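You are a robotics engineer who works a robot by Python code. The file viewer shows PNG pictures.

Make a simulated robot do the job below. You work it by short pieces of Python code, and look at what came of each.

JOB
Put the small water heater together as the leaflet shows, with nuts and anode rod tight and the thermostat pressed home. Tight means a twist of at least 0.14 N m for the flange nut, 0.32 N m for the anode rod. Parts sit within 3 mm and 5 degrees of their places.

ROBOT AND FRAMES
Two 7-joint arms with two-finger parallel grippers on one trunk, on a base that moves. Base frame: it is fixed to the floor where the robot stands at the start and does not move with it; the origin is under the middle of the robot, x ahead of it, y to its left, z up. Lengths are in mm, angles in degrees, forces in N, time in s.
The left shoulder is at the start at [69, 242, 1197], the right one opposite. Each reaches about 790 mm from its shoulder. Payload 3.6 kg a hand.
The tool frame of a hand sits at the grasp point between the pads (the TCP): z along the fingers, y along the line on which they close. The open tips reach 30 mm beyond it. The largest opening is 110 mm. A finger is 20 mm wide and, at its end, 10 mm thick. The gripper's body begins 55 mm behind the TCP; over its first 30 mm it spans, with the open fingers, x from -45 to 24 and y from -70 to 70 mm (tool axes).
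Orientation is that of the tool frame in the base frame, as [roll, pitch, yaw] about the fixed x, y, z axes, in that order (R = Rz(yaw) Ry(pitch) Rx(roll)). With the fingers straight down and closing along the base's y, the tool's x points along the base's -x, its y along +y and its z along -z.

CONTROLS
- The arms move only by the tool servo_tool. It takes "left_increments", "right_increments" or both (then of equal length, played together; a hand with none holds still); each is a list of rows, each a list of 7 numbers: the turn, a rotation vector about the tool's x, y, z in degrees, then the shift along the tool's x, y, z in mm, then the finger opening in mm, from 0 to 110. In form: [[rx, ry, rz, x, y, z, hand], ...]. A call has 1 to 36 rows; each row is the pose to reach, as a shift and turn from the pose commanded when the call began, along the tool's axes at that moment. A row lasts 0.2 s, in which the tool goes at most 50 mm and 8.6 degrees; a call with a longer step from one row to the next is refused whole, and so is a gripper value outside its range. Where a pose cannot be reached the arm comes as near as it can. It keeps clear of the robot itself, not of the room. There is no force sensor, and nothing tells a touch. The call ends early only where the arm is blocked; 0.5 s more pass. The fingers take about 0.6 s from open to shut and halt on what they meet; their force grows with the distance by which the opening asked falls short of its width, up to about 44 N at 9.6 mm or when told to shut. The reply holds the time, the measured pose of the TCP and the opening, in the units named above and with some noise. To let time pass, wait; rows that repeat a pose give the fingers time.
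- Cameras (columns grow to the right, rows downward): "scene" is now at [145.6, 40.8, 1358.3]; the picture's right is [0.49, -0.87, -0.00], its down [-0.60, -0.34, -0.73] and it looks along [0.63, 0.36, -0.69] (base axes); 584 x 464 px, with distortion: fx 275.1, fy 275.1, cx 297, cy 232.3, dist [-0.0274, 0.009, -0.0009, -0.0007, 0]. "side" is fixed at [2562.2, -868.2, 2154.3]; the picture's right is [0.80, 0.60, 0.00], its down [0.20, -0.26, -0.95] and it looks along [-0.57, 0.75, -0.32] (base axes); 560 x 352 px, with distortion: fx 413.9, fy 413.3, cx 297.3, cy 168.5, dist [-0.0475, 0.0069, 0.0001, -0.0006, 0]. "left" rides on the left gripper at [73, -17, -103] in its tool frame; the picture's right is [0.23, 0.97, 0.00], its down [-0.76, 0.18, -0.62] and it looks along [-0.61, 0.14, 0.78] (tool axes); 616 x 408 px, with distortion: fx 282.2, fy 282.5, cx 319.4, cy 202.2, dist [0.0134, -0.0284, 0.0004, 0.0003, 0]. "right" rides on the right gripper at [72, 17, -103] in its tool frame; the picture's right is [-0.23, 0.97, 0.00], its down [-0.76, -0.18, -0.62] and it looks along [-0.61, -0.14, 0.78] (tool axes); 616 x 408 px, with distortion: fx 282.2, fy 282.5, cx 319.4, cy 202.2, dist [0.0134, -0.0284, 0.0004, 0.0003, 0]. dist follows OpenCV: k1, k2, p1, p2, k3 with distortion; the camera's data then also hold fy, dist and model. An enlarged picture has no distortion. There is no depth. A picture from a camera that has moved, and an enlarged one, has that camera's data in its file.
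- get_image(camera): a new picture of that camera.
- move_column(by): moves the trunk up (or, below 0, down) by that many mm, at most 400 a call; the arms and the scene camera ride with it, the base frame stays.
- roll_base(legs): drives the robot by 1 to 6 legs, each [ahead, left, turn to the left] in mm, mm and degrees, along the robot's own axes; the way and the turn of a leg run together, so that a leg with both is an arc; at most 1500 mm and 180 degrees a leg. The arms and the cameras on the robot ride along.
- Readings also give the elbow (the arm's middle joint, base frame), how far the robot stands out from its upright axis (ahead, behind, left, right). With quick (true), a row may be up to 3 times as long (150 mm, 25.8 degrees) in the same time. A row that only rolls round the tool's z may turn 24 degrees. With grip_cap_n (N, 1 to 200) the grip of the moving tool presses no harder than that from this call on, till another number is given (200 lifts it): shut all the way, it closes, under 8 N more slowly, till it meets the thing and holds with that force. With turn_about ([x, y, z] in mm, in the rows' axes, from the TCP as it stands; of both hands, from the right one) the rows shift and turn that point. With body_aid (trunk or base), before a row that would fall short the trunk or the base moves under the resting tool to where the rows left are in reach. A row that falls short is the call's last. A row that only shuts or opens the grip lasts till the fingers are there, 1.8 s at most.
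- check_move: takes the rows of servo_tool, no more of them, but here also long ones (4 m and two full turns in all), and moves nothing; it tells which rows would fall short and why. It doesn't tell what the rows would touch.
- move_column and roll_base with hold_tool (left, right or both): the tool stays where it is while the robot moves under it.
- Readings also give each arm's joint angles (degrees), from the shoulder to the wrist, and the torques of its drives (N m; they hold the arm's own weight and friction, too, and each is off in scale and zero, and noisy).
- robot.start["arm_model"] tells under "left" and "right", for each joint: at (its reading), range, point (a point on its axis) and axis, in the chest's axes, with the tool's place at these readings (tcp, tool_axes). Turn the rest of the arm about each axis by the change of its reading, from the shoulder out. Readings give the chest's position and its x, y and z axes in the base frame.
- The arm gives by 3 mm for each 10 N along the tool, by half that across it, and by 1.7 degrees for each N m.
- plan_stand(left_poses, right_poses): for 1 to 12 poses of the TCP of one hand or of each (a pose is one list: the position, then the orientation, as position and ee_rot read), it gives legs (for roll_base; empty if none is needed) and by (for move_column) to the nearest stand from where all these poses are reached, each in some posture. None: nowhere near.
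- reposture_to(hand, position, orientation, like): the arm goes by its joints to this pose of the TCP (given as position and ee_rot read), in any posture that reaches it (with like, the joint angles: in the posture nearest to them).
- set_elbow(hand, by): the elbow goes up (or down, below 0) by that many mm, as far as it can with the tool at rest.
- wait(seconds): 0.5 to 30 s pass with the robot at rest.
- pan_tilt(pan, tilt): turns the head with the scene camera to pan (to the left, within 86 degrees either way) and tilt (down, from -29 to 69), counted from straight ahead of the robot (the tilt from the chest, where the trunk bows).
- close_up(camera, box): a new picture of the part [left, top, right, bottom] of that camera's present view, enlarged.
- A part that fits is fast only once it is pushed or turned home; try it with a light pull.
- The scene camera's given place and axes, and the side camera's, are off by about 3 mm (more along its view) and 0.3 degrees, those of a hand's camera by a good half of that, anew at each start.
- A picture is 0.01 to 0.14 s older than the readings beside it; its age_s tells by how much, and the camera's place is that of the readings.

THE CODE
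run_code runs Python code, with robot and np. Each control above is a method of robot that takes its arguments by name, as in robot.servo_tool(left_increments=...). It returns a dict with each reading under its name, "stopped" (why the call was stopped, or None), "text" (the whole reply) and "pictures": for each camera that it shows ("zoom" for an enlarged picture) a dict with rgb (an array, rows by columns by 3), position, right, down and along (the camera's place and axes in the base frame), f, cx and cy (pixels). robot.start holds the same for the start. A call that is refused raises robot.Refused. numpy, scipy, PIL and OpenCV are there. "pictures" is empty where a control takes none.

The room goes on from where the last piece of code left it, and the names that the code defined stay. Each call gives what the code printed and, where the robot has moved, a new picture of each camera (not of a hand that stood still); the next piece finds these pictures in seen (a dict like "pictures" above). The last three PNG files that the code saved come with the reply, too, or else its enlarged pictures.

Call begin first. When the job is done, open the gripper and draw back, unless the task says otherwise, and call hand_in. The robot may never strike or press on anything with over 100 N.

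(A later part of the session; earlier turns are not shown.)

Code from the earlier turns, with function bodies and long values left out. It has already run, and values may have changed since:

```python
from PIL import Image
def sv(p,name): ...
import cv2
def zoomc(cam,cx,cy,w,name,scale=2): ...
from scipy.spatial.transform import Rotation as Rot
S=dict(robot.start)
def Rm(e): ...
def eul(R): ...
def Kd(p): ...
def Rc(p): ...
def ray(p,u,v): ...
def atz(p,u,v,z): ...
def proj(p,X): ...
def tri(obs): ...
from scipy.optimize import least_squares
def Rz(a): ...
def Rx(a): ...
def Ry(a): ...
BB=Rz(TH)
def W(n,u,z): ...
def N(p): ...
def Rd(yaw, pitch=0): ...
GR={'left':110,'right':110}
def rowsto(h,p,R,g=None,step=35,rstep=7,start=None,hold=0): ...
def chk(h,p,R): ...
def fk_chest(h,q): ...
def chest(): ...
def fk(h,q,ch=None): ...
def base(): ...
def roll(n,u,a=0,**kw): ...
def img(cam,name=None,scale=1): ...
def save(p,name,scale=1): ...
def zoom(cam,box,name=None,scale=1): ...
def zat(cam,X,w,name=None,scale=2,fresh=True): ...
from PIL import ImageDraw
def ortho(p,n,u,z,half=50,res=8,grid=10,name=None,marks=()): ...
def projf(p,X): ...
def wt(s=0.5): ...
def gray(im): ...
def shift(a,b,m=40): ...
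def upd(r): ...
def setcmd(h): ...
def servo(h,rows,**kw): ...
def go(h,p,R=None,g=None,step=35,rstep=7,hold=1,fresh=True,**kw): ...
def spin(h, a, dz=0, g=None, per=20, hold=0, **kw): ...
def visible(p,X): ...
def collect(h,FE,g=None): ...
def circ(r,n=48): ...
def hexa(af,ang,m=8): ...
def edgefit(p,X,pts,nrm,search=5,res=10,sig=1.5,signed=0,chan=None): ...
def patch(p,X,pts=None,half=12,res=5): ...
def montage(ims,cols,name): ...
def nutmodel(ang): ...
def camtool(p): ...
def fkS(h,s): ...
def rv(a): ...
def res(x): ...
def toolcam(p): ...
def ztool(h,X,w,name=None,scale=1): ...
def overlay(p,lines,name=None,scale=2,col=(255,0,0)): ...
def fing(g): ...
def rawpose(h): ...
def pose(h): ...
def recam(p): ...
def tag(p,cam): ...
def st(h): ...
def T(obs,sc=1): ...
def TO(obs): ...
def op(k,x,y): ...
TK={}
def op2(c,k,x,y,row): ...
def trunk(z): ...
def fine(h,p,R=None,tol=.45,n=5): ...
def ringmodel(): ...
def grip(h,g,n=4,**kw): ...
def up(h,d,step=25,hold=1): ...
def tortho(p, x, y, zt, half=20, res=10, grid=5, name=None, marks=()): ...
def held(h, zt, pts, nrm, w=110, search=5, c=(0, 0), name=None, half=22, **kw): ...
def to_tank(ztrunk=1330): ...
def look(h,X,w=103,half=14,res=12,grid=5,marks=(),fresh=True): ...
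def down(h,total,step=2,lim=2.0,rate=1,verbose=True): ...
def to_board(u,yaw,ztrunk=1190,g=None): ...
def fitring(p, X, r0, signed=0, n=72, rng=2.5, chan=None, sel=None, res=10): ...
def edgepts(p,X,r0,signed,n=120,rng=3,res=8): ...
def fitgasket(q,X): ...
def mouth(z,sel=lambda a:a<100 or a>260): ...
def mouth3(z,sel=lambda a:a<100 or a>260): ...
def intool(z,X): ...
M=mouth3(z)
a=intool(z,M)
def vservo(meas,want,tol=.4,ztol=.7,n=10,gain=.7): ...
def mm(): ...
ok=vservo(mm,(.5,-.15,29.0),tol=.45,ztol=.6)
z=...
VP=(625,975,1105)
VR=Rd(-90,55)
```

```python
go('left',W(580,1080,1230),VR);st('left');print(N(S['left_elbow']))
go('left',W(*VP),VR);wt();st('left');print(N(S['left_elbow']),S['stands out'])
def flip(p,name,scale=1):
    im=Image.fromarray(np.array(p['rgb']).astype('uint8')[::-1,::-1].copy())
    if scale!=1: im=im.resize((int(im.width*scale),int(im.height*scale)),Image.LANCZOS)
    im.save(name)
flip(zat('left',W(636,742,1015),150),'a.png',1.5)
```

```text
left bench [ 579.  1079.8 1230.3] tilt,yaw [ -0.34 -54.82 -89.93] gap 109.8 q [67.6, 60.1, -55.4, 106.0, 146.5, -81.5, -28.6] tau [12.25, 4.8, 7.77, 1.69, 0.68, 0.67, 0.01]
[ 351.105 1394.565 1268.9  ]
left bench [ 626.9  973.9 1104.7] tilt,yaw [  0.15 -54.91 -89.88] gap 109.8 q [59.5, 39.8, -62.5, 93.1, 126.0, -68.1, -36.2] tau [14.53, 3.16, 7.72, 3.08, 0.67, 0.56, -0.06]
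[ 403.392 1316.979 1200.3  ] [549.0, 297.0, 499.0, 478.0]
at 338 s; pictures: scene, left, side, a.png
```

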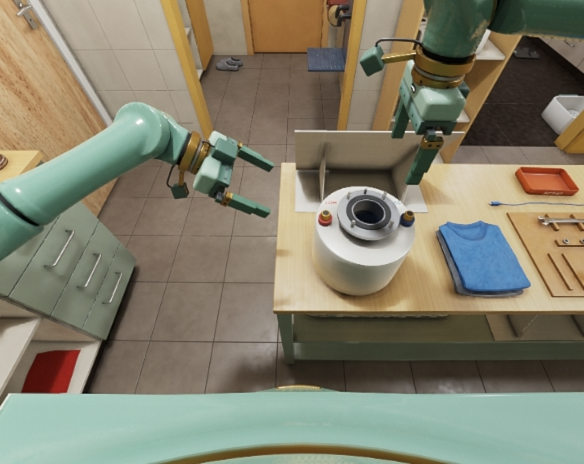

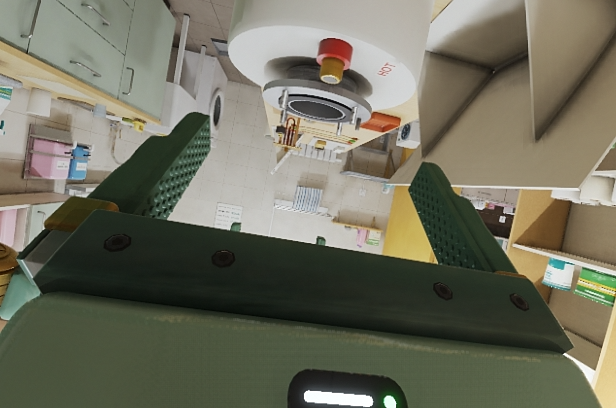

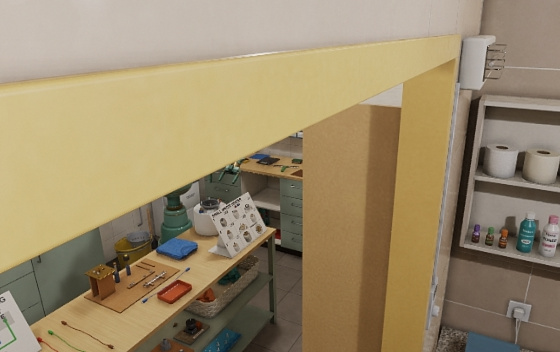

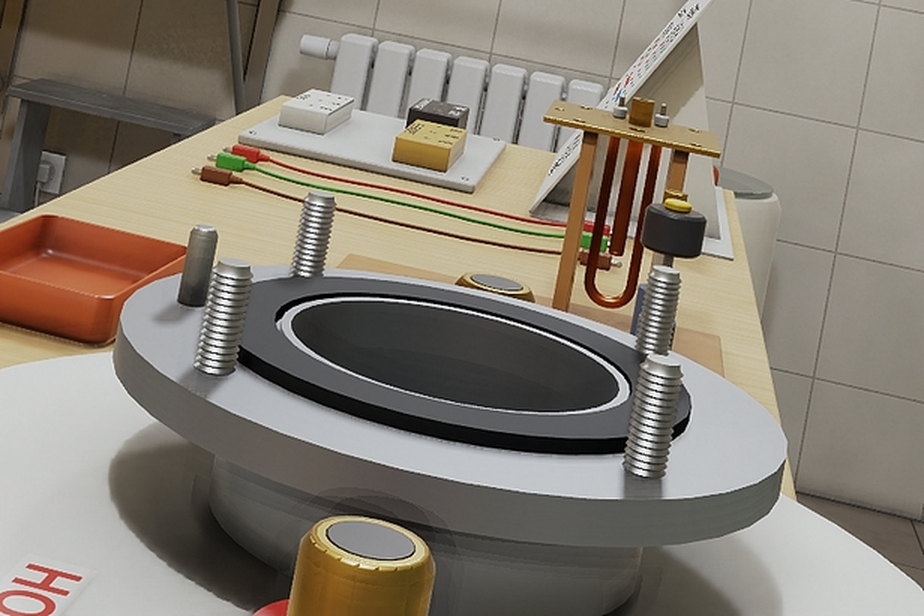

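```python
def vplane(p,n,u,z,half=(25,25),res=10,grid=5,name=None):
    hz,hn=half;Hh,Ww=int(2*hz*res),int(2*hn*res);jj,ii=np.meshgrid(np.arange(Ww),np.arange(Hh))
    nn=n+hn-(jj+.5)/res;zz=z+hz-(ii+.5)/res
    X=np.stack([nn,np.full_like(nn,u),zz],-1).reshape(-1,3)@BB.T;uv=projf(p,X).reshape(Hh,Ww,2).astype('float32')
    I=Image.fromarray(cv2.remap(np.array(p['rgb']).astype('uint8'),uv[...,0],uv[...,1],cv2.INTER_CUBIC))
    if grid:
        d=ImageDraw.Draw(I,'RGBA')
        for a in np.arange(np.ceil((z-hz)/grid)*grid,z+hz,grid):
            y=(z+hz-a)*res;d.line([0,y,Ww,y],fill=(0,255,255,50));d.text((2,y),'%d'%a,fill=(255,0,255,255))
        for a in np.arange(np.ceil((n-hn)/grid)*grid,n+hn,grid):
            x=(n+hn-a)*res;d.line([x,0,x,Hh],fill=(0,255,255,50));d.text((x+2,2),'%d'%a,fill=(255,0,255,255))
    if name:I.save(name)
    return np.array(I)
def side(X,half=(25,25),res=10,grid=5,name=None,w=103): 
    z=zat('left',W(*X),w);return vplane(z,*X,half,res,grid,name)
def viewer_up(): 
    bn,bu,_=base();go('left',W(590,bu+150,1250),VR)
def viewer_in(): go('left',W(*VP),VR)
side((606,-161,890),half=(90,70),res=3.5,grid=10,name='a.png')
viewer_up()
to_board(60,-90,ztrunk=1260,g=40)
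go('right',W(605.7,-140,1060),Rd(-90));wt();st('right');st('left')
H3=zat('right',W(606,-135,955),260,'b.png',1.5)
```

```text
base [140.2  41.6  -0.5]
go: off by [ 0.1 -2.4 -1.8] 
right bench [ 606.  -142.  1056.9] tilt,yaw [ -0.15   0.07 -90.37] gap 39.9 q [104.5, 39.9, -104.2, 103.0, -113.9, 96.5, -57.7] tau [11.2, -0.03, 10.03, -0.56, 0.03, 0.07, -0.13]
left bench [ 585.3  192.2 1177.3] tilt,yaw [  0.07 -55.27 -90.86] gap 109.8 q [65.3, 53.1, -45.2, 108.6, 140.5, -85.6, -17.1] tau [12.45, 4.29, 7.21, 1.9, 0.67, 0.66, -0.04]
at 349 s; pictures: scene, right, left, side, a.png, b.png
```

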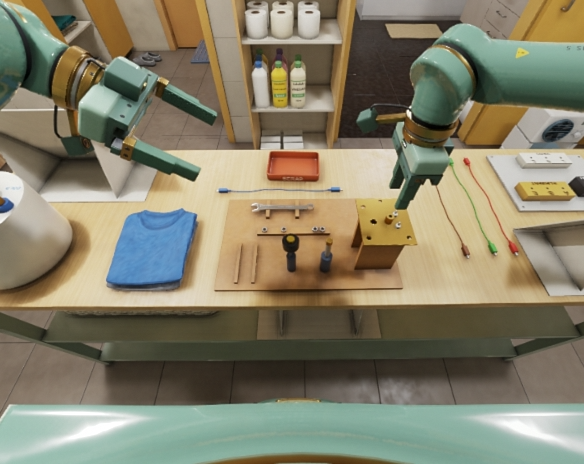

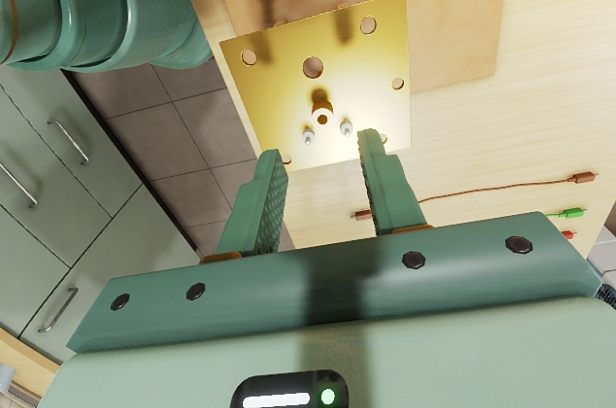

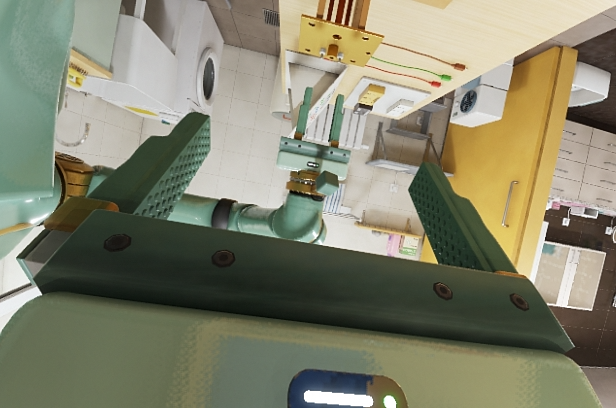

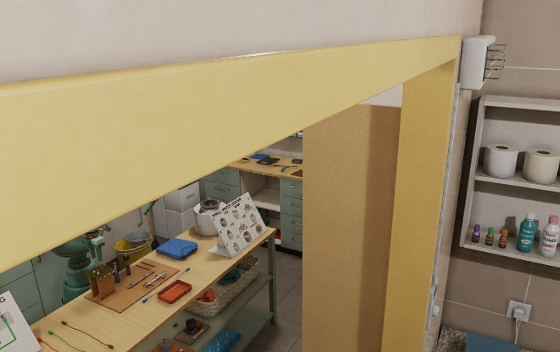

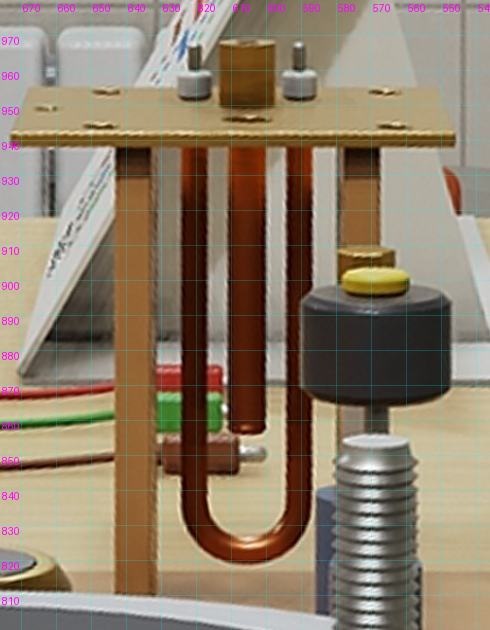

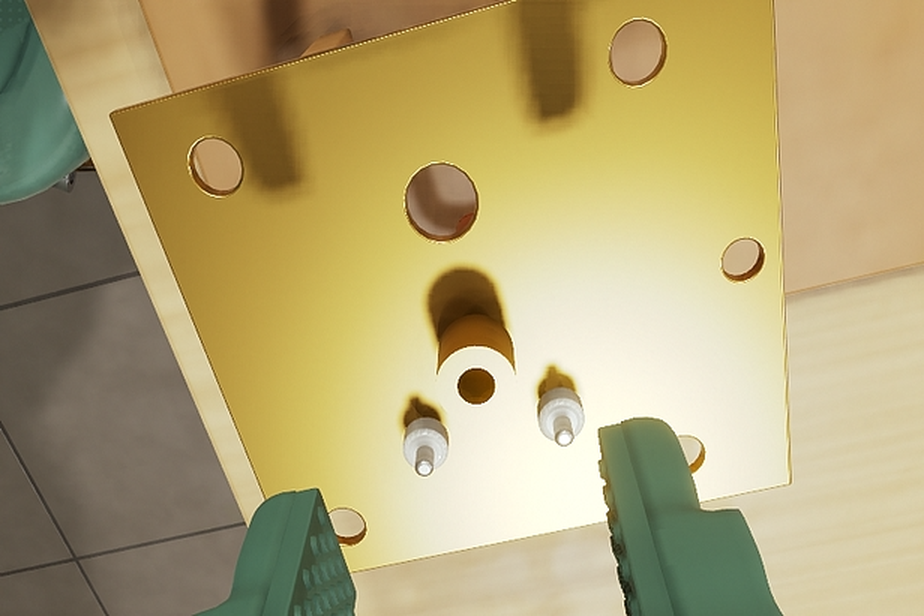

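```python
PM={'nl':(-40,40,0,5.1),'fl':(40,40,0,5.1),'nr':(-40,-40,0,5.1),'fr':(40,-40,0,5.1),'pin':(56,0,0,4.1),'anode':(0,24,0,7.1),'well':(0,-6,18.3,3.6)}
def platefit(x0,use,name=None,free=(0,1,2,5),search=3,model=PM):
    # x: n,u,z,rx,ry,yaw in bench frame
    x0=np.array(x0,float);obs=[];ims=[];img('right')
    def P(x,k): return x[:3]+Rot.from_euler('xyz',x[3:],degrees=True).apply(model[k][:3])
    for k in use:
        X0=P(x0,k);z=zat('right',W(*X0),103,fresh=False);pts,nr=circ(model[k][3])
        X,s=edgefit(z,X0,pts,nr,search=search,sig=1.2);obs.append((k,z,X));ims.append(patch(z,X,pts,half=10,res=8))
    def f(y):
        x=x0.copy();x[list(free)]=y;r=[]
        for k,z,X in obs:
            c=N(z['position']);Y=P(x,k);Y=c+(Y-c)*(X[2]-c[2])/(Y[2]-c[2]);r+=list((Y-X)[:2])
        return np.array(r)
    s=least_squares(f,x0[list(free)]);x=x0.copy();x[list(free)]=s.x
    if name: montage(ims,len(ims),name)
    return x,s.fun.round(2)
px,e=platefit([605.7,-139.4,953.3,0,0,0],['nl','fl','pin','anode','well'],'a.png');print(px,e)
go('right',W(px[0],px[1]-4,1015),Rd(-90+px[5]),g=30,step=15);wt();st('right')
px,e=platefit(px,['nl','fl','pin','anode','well'],'b.png');print(px,e)
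```

```text
[ 606.495 -138.872  953.1      0.       0.      -0.117] [ 0.13  0.01  0.03  0.08 -0.04  0.01 -0.14  0.05  0.02 -0.14]
right bench [ 607.  -143.  1015.3] tilt,yaw [  0.26  -0.08 -89.95] gap 31.4 q [99.7, 39.5, -105.5, 102.3, -116.8, 91.8, -55.6] tau [10.64, -0.72, 9.63, -0.1, 0.05, -0.04, -0.17]
[ 606.026 -139.043  952.338    0.       0.       0.028] [ 0.14 -0.11 -0.1   0.04  0.05 -0.11 -0.08  0.31 -0.02 -0.13]
at 351 s; pictures: scene, right, side, a.png, b.png
```

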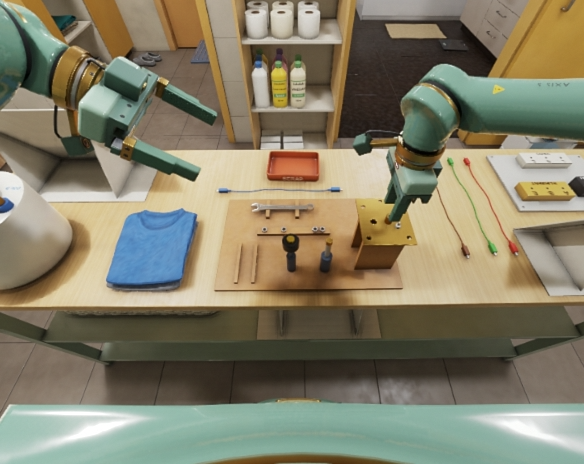

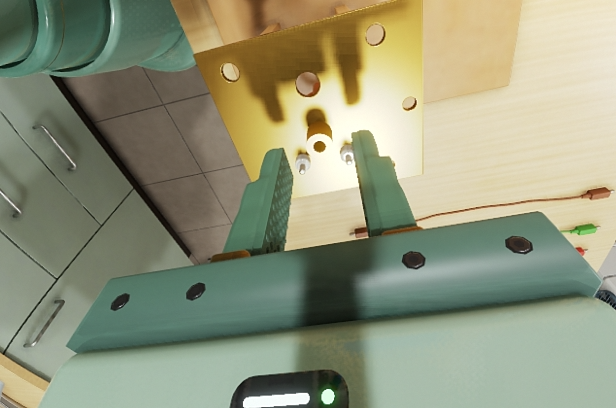

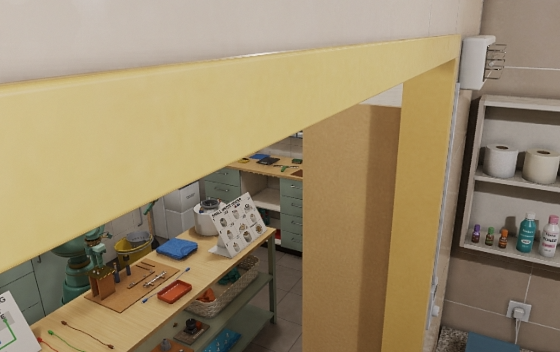

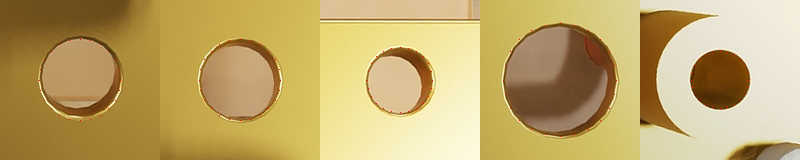

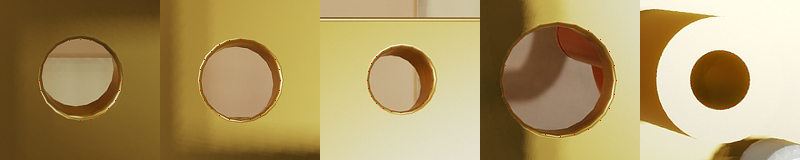

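```python
tgt=W(px[0],px[1]-3.5,px[2]+33)
go('right',tgt+[0,0,12],Rd(-90),step=10);fine('right',tgt+[0,0,12],Rd(-90),tol=.7)
go('right',tgt,Rd(-90),step=6);print(fine('right',tgt,Rd(-90),tol=.5))
servo('right',[[0,0,0,0,0,0,22]]*2,grip_cap_n=200)
grip('right',14,n=3);grip('right',0,n=3);wt();st('right')
up('right',12,step=4);wt();st('right')
px2,e=platefit(px+[0,0,12,0,0,0],['nl','fl','anode','well'],'a.png');print(px2,e)
flip(zat('left',W(606,-140,950),130),'b.png',1)
```

```text
[ 0.339  1.232 -0.275]
right bench [ 606.2 -142.2  985.2] tilt,yaw [ -0.    -0.29 -89.86] gap 15.5 q [96.2, 38.6, -106.4, 100.9, -118.5, 88.9, -54.3] tau [11.0, 0.01, 9.86, -0.13, -0.14, -0.14, -0.13]
right bench [ 606.5 -142.6  997.8] tilt,yaw [ -0.09  -0.31 -89.81] gap 15.5 q [97.6, 38.9, -106.1, 101.5, -117.8, 90.2, -54.9] tau [12.54, -0.5, 12.26, 0.16, -0.02, 0.01, -0.08]
[ 606.27  -139.749  964.357    0.       0.      -0.022] [ 0.22 -0.02 -0.02  0.1  -0.14  0.11 -0.06 -0.19]
at 366 s; pictures: scene, right, side, a.png, b.png
```

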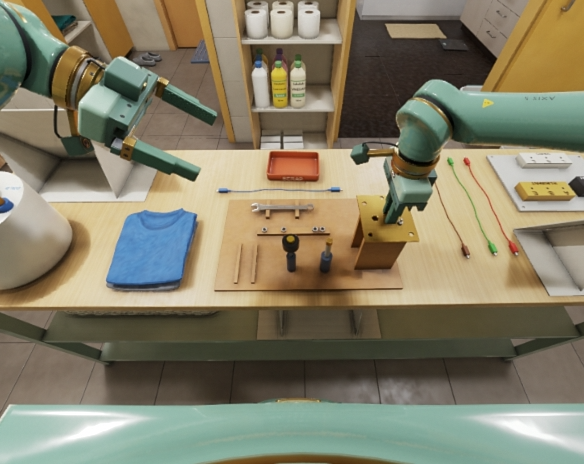

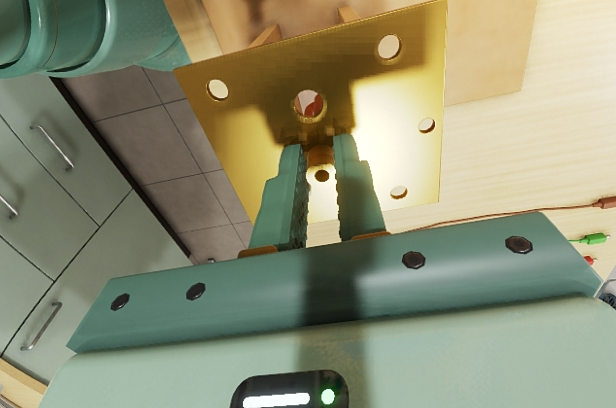

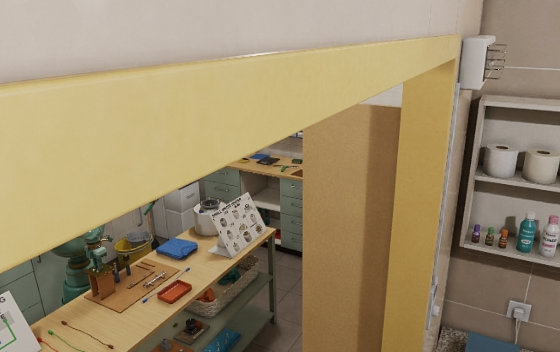

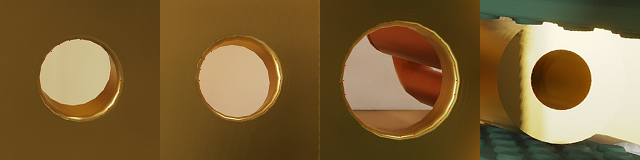

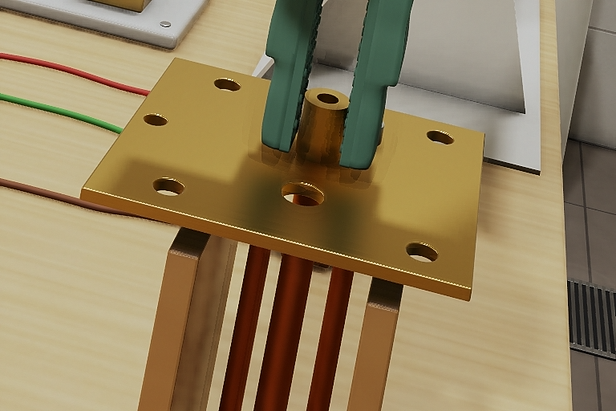

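```python
go('right',W(606.3,-142.5,1150),Rd(-90),step=15);wt();st('right')
trunk(1360);st('right')
def platehand(use=('nl','fl','anode','well','pin','fr'),name=None,free=(0,1,2,3,4,5)):
    t,R=pose('right');c=N(t+R@PH[0]);e=eul(BB.T@R@PH[1])
    x,res_=platefit([*c,*e],use,name,free=free,search=2)
    return x,res_,R.T@(W(*x[:3])-t),R.T@BB@Rm(x[3:])
t,R=pose('right');PH=(np.array([2.8,0,33.5]),Rd(-90).T@BB)
x,e,a,b=platehand(name='a.png');print(x,e,a,eul(PH[1].T@b))
roll(150,900);st('right');st('left')
```

```text
right bench [ 605.6 -143.6 1151.4] tilt,yaw [  0.24   0.23 -90.32] gap 15.5 q [115.4, 39.9, -101.8, 101.5, -108.7, 106.8, -64.4] tau [12.04, -0.76, 12.21, -2.67, 0.02, 0.01, -0.11]
right bench [ 607.2 -143.6 1249.4] tilt,yaw [  0.14   0.17 -90.34] gap 15.5 q [112.4, 37.6, -103.4, 96.3, -107.8, 105.8, -67.2] tau [13.3, -0.14, 12.59, -2.86, 0.05, 0.13, -0.17]
[ 607.294 -140.409 1215.874    0.866   -0.742   -0.353] [ 0.1  -0.02  0.07  0.12 -0.14  0.11  0.06 -0.13 -0.17 -0.13  0.07  0.04] [ 3.087 -0.034 33.507] [ 0.696 -0.601 -0.013]
base [139.3 906.2   1.1]
right bench [ 609.2  736.8 1251.3] tilt,yaw [  0.29   0.12 -88.44] gap 15.5 q [112.5, 37.6, -103.3, 96.5, -107.8, 105.8, -67.1] tau [12.77, -0.5, 11.76, -2.83, -0.07, 0.12, -0.15]
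left bench [ 579.2 1070.8 1278.9] tilt,yaw [  0.11 -55.38 -89.13] gap 109.8 q [62.9, 49.9, -44.5, 103.7, 140.6, -88.8, -17.4] tau [13.25, 3.8, 7.31, 2.11, 0.73, 0.66, -0.06]
at 376 s; pictures: scene, right, left, side, a.png
```

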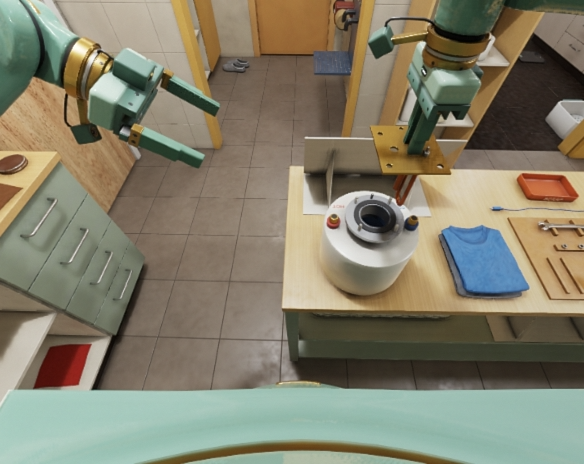

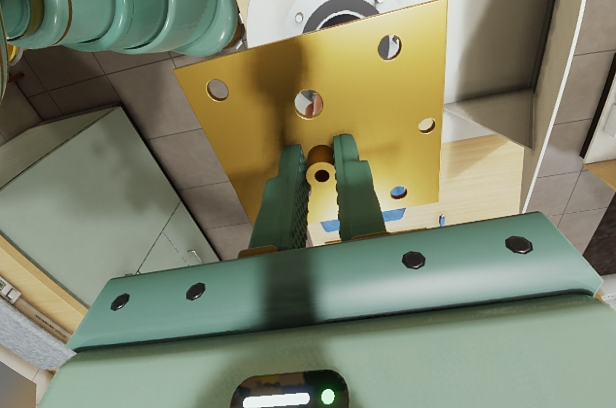

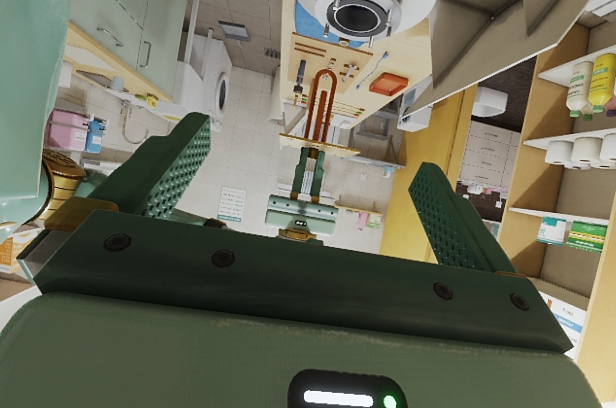

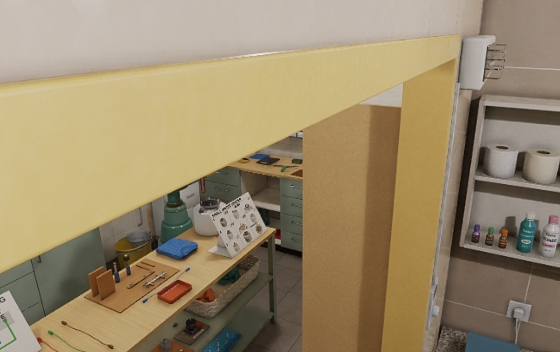

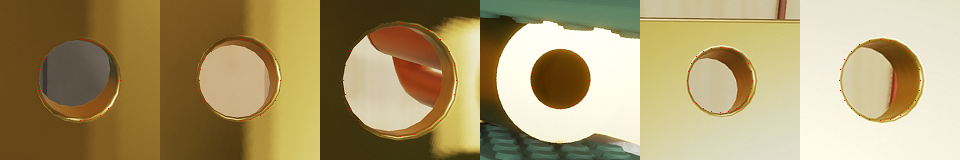

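```python
go('right',W(636.4,739,1240),Rd(-90),step=15)
viewer_in()
go('right',W(636.4,739,1186),Rd(-90),step=15);print(fine('right',W(636.4,739,1186),Rd(-90),tol=.6));wt();st('right')
side((636.4,720,1030),half=(45,60),res=7,grid=10,name='a.png',w=130)
sp=zat('scene',W(636,742,1030),98);
def line(a,b,n=10): return [W(*(np.array(a)+(np.array(b)-np.array(a))*t)) for t in np.linspace(0,1,n)]
def ring3(c,r_): return [W(c[0]+r_*np.cos(t),c[1]+r_*np.sin(t),c[2]) for t in np.linspace(0,2*np.pi,50)]
overlay(sp,[ring3((636.4,742.1,1008.5),34),line((651.4,720.1,1040),(651.4,720.1,1150)),line((621.4,720.1,1040),(621.4,720.1,1150))],'b.png',scale=1.5);
```

```text
go: off by [-1.1 -3.   0.9] 
[-0.819  1.377 -0.429]
right bench [ 635.3  740.6 1185.6] tilt,yaw [ -0.23  -0.06 -89.95] gap 15.5 q [104.3, 34.0, -104.8, 90.1, -110.1, 99.0, -65.1] tau [13.73, -0.02, 12.32, -1.66, 0.0, 0.04, -0.12]
at 385 s; pictures: scene, right, left, side, a.png, b.png
```

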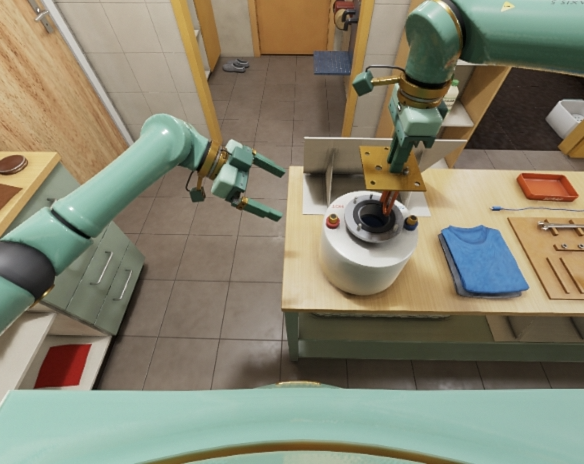

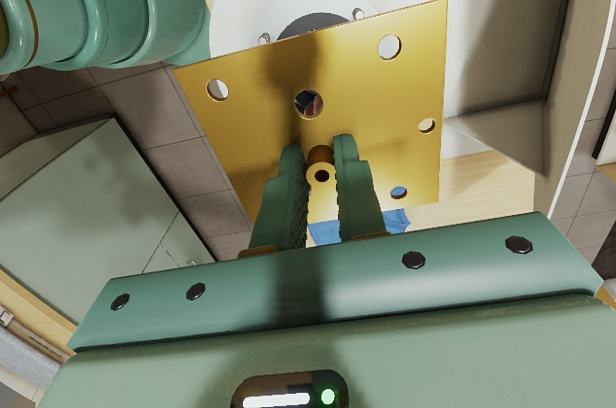

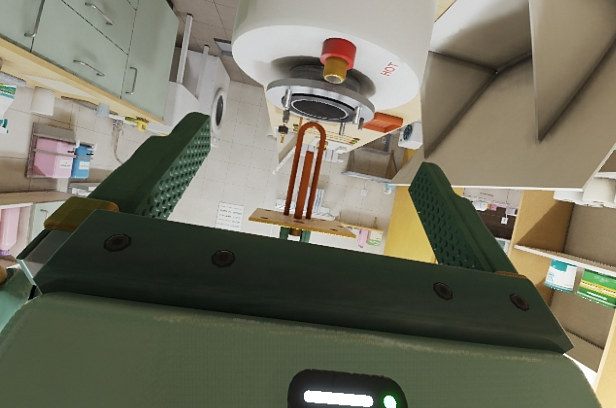

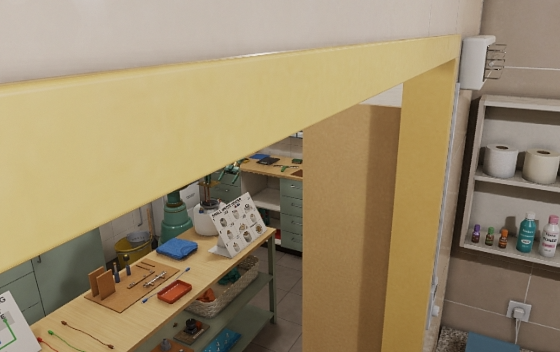

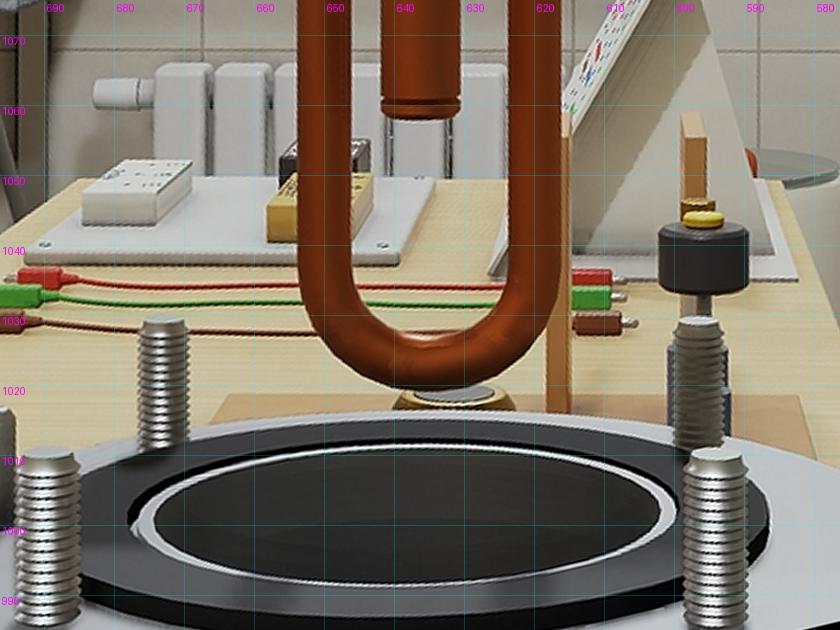

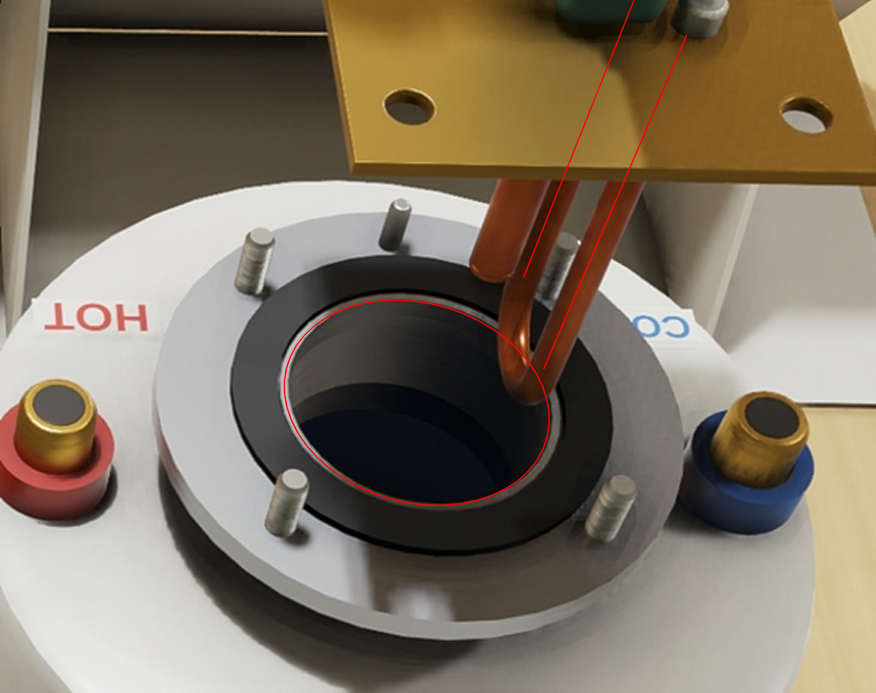

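```python
for k,(a,b) in {'fl':(40,40),'fr':(40,-40),'nl':(-40,40),'nr':(-40,-40)}.items(): TK[k]=np.array([636.4+a,742.2+b,1024.8])
def studs(keys,name=None,search=3):
    img('right');ims=[];out={}
    for k in keys:
        z=zat('right',W(*TK[k]),103,fresh=False);X,s=edgefit(z,TK[k],*circ(3.0),search=search);out[k]=X;ims.append(patch(z,X,circ(3.0)[0],half=8,res=10))
    if name: montage(ims,len(ims),name)
    return out
def fine(h,p,R=None,tol=.5,n=8,gain=.55):
    if R is None: R=pose(h)[1]
    for i in range(n):
        p1,R1=pose(h); e=p-p1; a=Rot.from_matrix(R1.T@R).as_rotvec(degrees=True)
        if np.linalg.norm(e)<tol and np.linalg.norm(a)<.3: break
        k=.9 if np.linalg.norm(e)>2 else gain
        if np.linalg.norm(a)<.2: a=a*0
        servo(h,[[*(a*k),*(R1.T@e*k),GR[h]]]*2)
    return N(pose(h)[0]-p).round(2)
def descend(n,u,z,step=6,gain=.4,lim=2.5,h='right',verbose=True,R=None):
    zc=N(pose(h)[0])[2]
    while zc>z+1e-3:
        d=min(step,zc-z);zc-=d;p,R1=pose(h);b=N(p)
        v=R1.T@W((n-b[0])*gain,(u-b[1])*gain,-d)
        a=np.zeros(3) if R is None else Rot.from_matrix(R1.T@R).as_rotvec(degrees=True)*.3
        servo(h,[[*(a/2),*(v/2),GR[h]],[*a,*v,GR[h]],[*a,*v,GR[h]]] if d>3 else [[*a,*v,GR[h]]]*2)
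        b=N(pose(h)[0]);lag=b[2]-zc
        if verbose: print(' cmd %.1f'%zc,b.round(1),'lag %.1f'%lag,S[h+'_finger_gap'],S[h+'_joint torques'])
        if lag>lim: return False
    return True
print(studs(['nl','fl'],'a.png'))
ok=descend(637,742,1090,step=12,R=Rd(-90))
wt();print(studs(['nl','fl'],'b.png'))
side((636.4,720,1030),half=(45,60),res=5,grid=10,name='c.png',w=130);
```

```text
{'nl': array([ 595.575,  783.25 , 1024.8  ]), 'fl': array([ 675.975,  783.25 , 1024.8  ])}
 cmd 1173.6 [ 636.4  740.  1174.1] lag 0.6 15.5 [13.54, 0.05, 12.28, -1.23, 0.05, 0.01, -0.16]
 cmd 1161.6 [ 636.9  742.  1161.6] lag 0.1 15.5 [13.59, -0.68, 12.43, -1.73, 0.09, 0.12, -0.16]
 cmd 1149.6 [ 637.4  741.7 1150.9] lag 1.4 15.5 [13.5, 0.22, 12.35, -1.02, -0.05, -0.04, -0.1]
 cmd 1137.6 [ 636.5  742.6 1137.8] lag 0.3 15.5 [13.71, -0.52, 12.45, -1.42, -0.03, -0.01, -0.1]
 cmd 1125.6 [ 636.4  742.7 1126.4] lag 0.8 15.5 [13.5, -0.11, 12.0, -1.07, 0.01, 0.03, -0.14]
 cmd 1113.6 [ 637.2  741.6 1113.7] lag 0.1 15.5 [14.22, 0.44, 12.29, -0.36, -0.1, 0.03, -0.11]
 cmd 1101.6 [ 637.6  741.8 1101.5] lag -0.1 15.5 [13.9, -0.43, 12.24, -0.64, 0.08, 0.14, -0.16]
 cmd 1090.0 [ 636.5  741.5 1089.8] lag -0.2 15.5 [14.24, 0.4, 12.31, -0.09, 0.05, 0.1, -0.08]
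{'nl': array([ 593.15 ,  779.075, 1024.8  ]), 'fl': array([ 677.95,  782.75, 1024.8 ])}
at 392 s; pictures: scene, right, side, a.png, b.png, c.png
```

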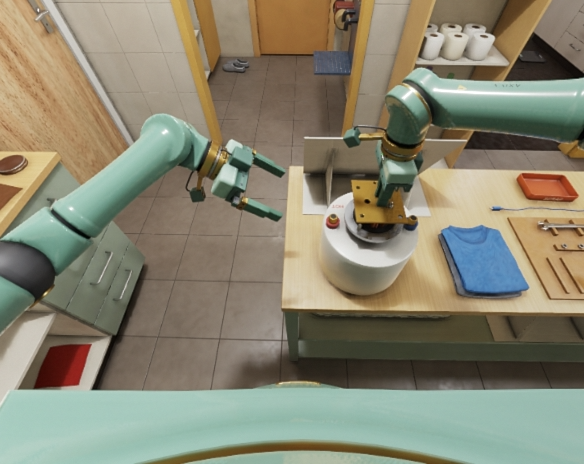

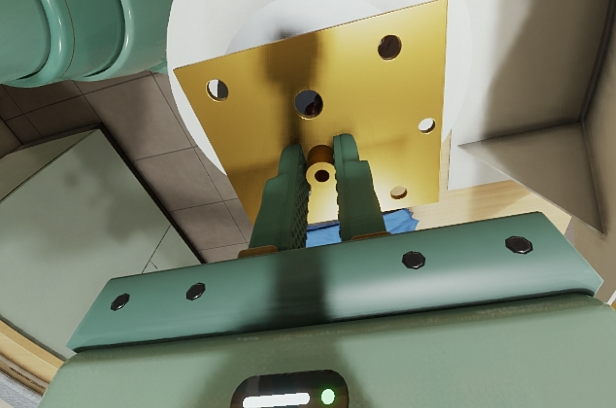

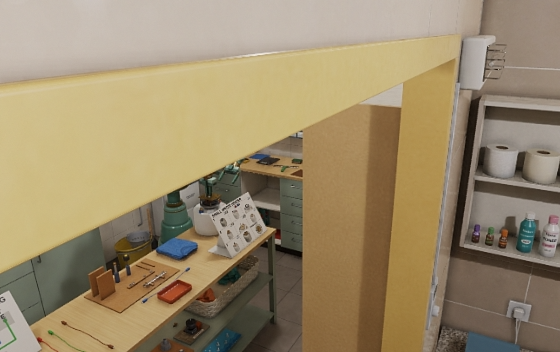

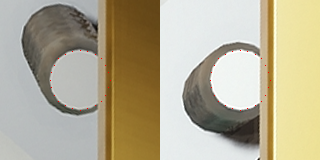

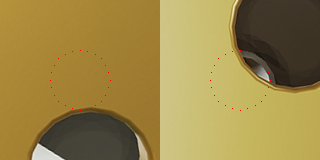

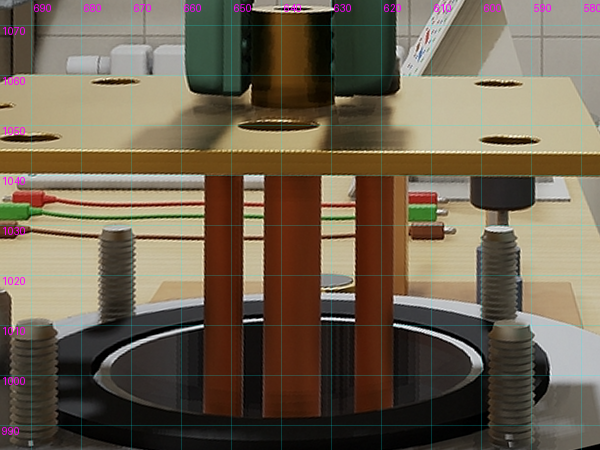

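```python
ok=descend(635.8,740.1,1066,step=6,R=Rd(-90))
print(fine('right',W(635.8,740.1,1065),Rd(-90)));wt();st('right')
x,e,a,b=platehand(use=('nl','fl','anode','well'),free=(0,1,2,5));print(x,e,a)
ims=[];img('right')
for k in ('nl','fl','fr'):
    X=TK[k]+[-.6,1,0];z=zat('right',W(*X),103,fresh=False);ims.append(ortho(z,*X,half=10,res=16,grid=5,marks=[(X[0],X[1],3)]))
montage(ims,3,'a.png')
side((636.4,782,1025),half=(18,62),res=8,grid=10,name='c.png',w=130);
```

```text
cmd 1084.6 [ 636.5  741.4 1084.5] lag -0.1 15.5 [13.93, -0.01, 12.19, -0.46, -0.05, -0.01, -0.09]
 cmd 1078.6 [ 636.5  740.6 1079.2] lag 0.6 15.5 [13.38, 0.41, 11.7, 0.2, -0.11, -0.02, -0.08]
 cmd 1072.6 [ 634.9  740.2 1071.8] lag -0.8 15.5 [13.32, 0.14, 12.16, 0.03, -0.02, 0.03, -0.13]
 cmd 1066.6 [ 636.3  739.  1066.5] lag -0.1 15.5 [13.69, -0.22, 11.75, -0.01, 0.02, 0.05, -0.14]
 cmd 1066.0 [ 635.   741.5 1066.2] lag 0.2 15.5 [13.68, 0.46, 12.05, 0.25, 0.0, 0.02, -0.14]
[-0.23 -0.05 -0.38]
right bench [ 635.6  740.1 1064.6] tilt,yaw [ -0.03   0.11 -90.13] gap 15.5 q [90.4, 32.5, -106.7, 86.8, -115.4, 85.8, -59.0] tau [13.89, 0.0, 12.01, 0.16, -0.03, 0.04, -0.11]
[ 635.621  743.39  1031.586    0.11     0.026   -0.379] [ 0.04  0.   -0.02  0.02 -0.    0.02 -0.02 -0.04] [ 3.202  0.048 33.041]
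at 398 s; pictures: scene, right, side, a.png, c.png
```

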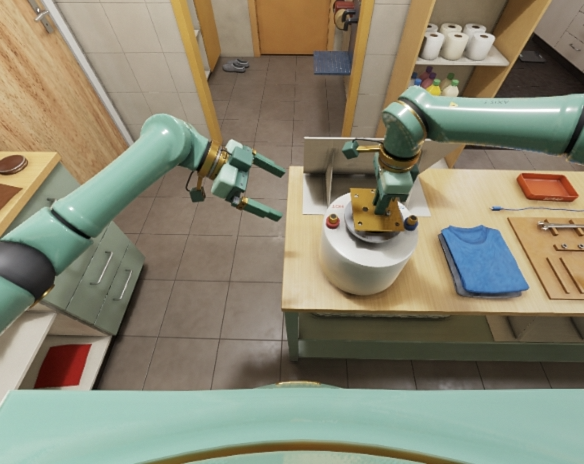

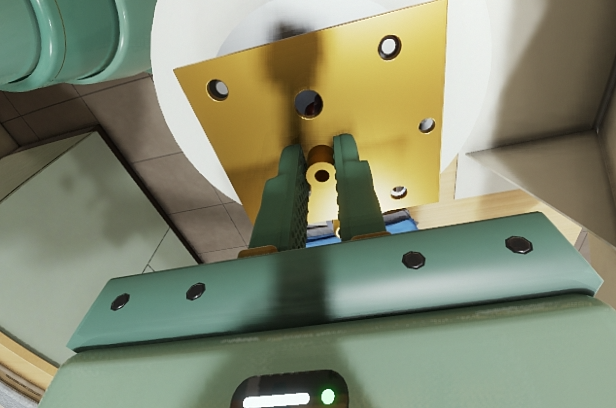

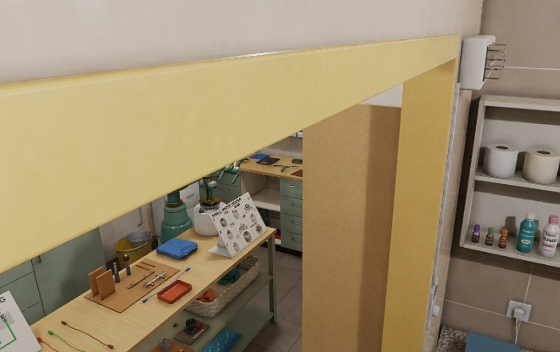

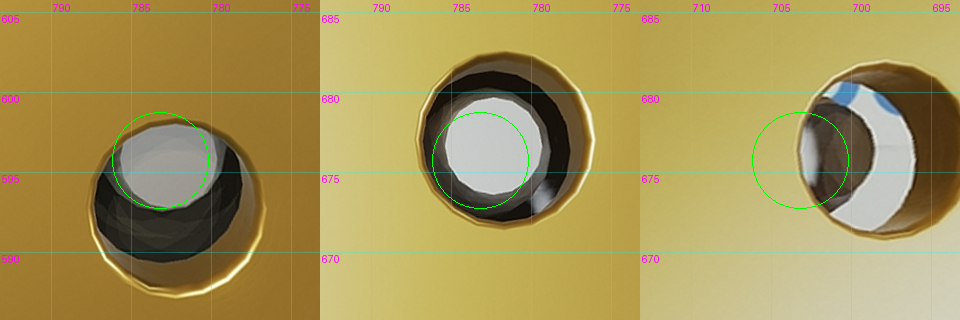

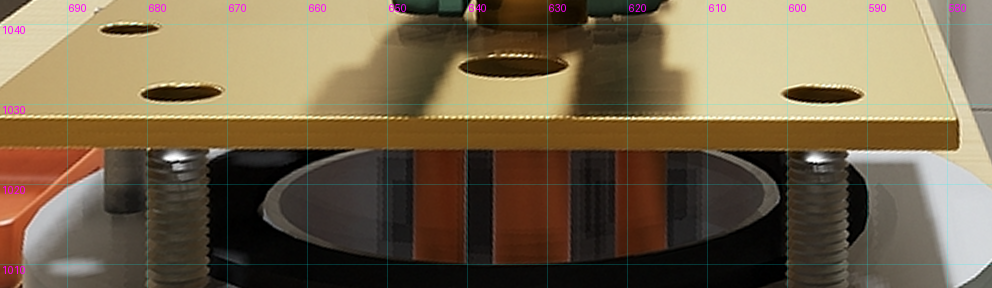

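```python
ok=descend(636.3,739.6,1040,step=2,lim=2.5,gain=.4)
wt();st('right')
x,e,a,b=platehand(use=('nl','fl','anode','well'),free=(0,1,2,5));print(x,e,a)
side((636.4,782,1018),half=(20,62),res=8,grid=10,name='c.png',w=130);
```

```text
cmd 1062.6 [ 635.9  740.4 1063. ] lag 0.4 15.5 [13.46, 0.5, 11.79, 0.3, -0.05, -0.01, -0.08]
 cmd 1060.6 [ 635.5  739.8 1060.1] lag -0.5 15.5 [13.62, 0.19, 11.91, -0.14, -0.03, 0.04, -0.1]
 cmd 1058.6 [ 636.5  739.6 1058.5] lag -0.1 15.5 [13.56, 0.36, 11.7, 0.6, -0.07, -0.02, -0.08]
 cmd 1056.6 [ 637.   739.4 1057. ] lag 0.3 15.5 [13.53, -0.14, 11.9, -0.19, -0.03, -0.05, -0.1]
 cmd 1054.6 [ 636.7  739.2 1054.8] lag 0.1 15.5 [13.81, -0.28, 11.88, -0.01, -0.04, 0.03, -0.09]
 cmd 1052.6 [ 636.7  739.8 1053.2] lag 0.6 15.5 [13.62, 0.46, 11.88, 0.49, 0.0, -0.04, -0.09]
 cmd 1050.6 [ 635.8  739.8 1051.6] lag 1.0 15.5 [13.97, 0.1, 11.94, 0.17, 0.01, 0.05, -0.11]
 cmd 1048.6 [ 637.   739.4 1049.2] lag 0.5 15.5 [13.7, 0.19, 11.69, 0.2, -0.07, -0.02, -0.1]
 cmd 1046.6 [ 636.2  739.9 1047.1] lag 0.5 15.5 [13.5, 0.54, 12.03, -0.02, 0.06, 0.03, -0.09]
 cmd 1044.6 [ 635.7  739.6 1046.1] lag 1.5 15.5 [13.04, 0.16, 9.92, 0.13, 0.15, 0.13, -0.11]
 cmd 1042.6 [ 635.7  739.4 1045.6] lag 3.0 15.5 [11.26, -0.16, 8.38, -0.14, -0.03, -0.05, -0.07]
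right bench [ 635.5  739.7 1045.5] tilt,yaw [ -0.03  -0.23 -89.99] gap 15.5 q [88.3, 31.6, -107.2, 85.1, -116.1, 84.0, -58.7] tau [11.41, 0.4, 9.09, 0.1, -0.14, -0.23, -0.1]
[ 635.589  742.905 1012.762   -0.231    0.027   -0.238] [-0.06  0.   -0.02 -0.06  0.04  0.04  0.05  0.01] [ 3.324  0.126 32.747]
at 404 s; pictures: scene, right, side, c.png
```

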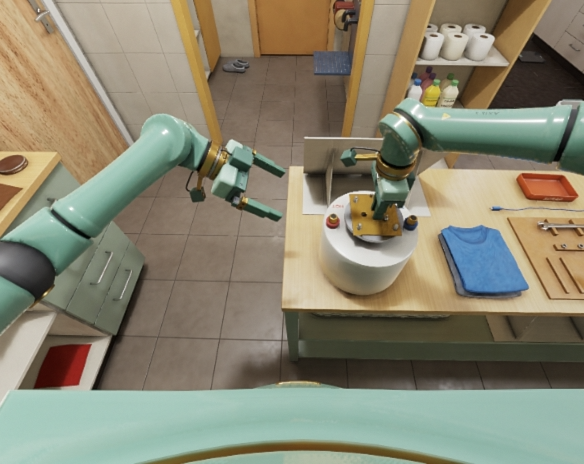

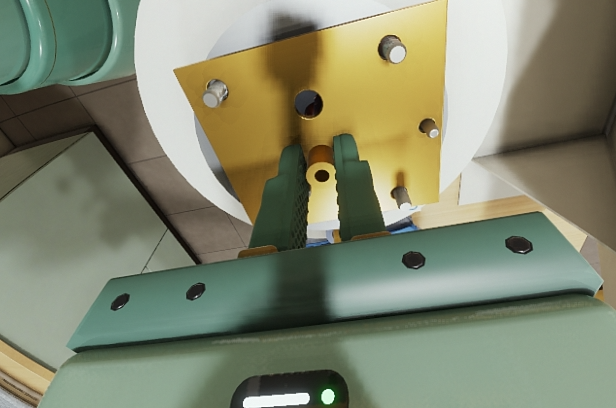

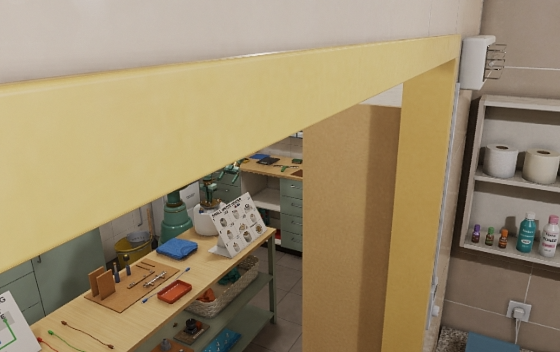

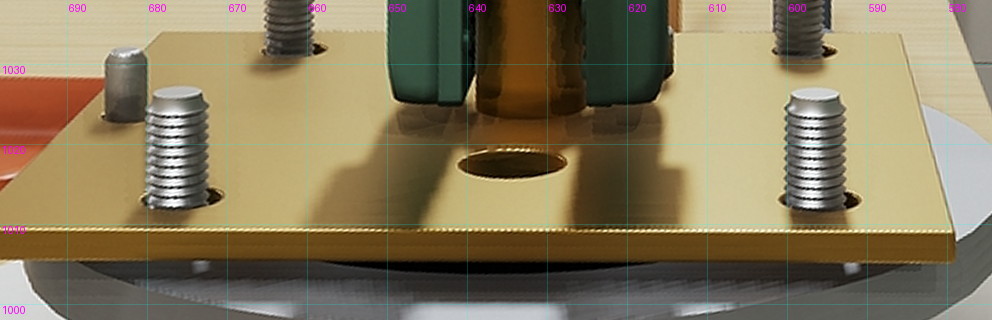

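```python
up('right',2.5);grip('right',26);up('right',45,step=10);
for k in ('nl','fl','nr','fr'): TK[k]=TK[k]+[0,.6,1.2]
SV=[]
for yaw,(n,u) in [(-90,(636,765)),(-180,(660,742)),(-270,(636,720)),(0,(612,742))]:
    if yaw==0: spin('right',-135)
    go('right',W(n,u,1100),Rd(yaw),g=110);wt();img('right');o={}
    for k in ('nl','fl','nr','fr'):
        z=zat('right',W(*TK[k]),103,fresh=False);X,s=edgefit(z,TK[k],*circ(3.0),search=2.5);o[k]=(z,X)
    SV.append(o)
ims=[]
for k in ('nl','fl','nr','fr'):
    print(k,TO([o[k] for o in SV]));ims+=[patch(o[k][0],o[k][1],circ(3.0)[0],half=8,res=10) for o in SV]
montage(ims,8,'a.png');st('right')
px,e=platefit([635.6,742.9,1013,0,0,0],['anode','well'],free=(0,1,2));print(px,e)
```

```text
nl (array([ 596.5,  781.7, 1024.3]), array([0.34, 0.23, 0.27, 0.34]))
fl (array([ 676.1,  781.8, 1025.7]), array([0.54, 0.85, 1.23, 0.67]))
nr (array([ 596.1,  701.6, 1024.4]), array([0.38, 0.35, 0.38, 0.26]))
fr (array([ 676.2,  701.3, 1024.2]), array([0.49, 0.47, 0.48, 0.34]))
right bench [ 611.9  741.7 1100.1] tilt,yaw [-0.02  0.22 -0.05] gap 110.0 q [101.0, 33.6, -114.9, 95.2, -107.6, 82.6, -143.6] tau [11.45, 0.07, 9.77, -0.98, 0.02, 0.08, -0.14]
[ 635.427  742.077 1011.601    0.       0.       0.   ] [-0.18 -0.06  0.18  0.06]
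at 424 s; pictures: scene, right, side, a.png
```

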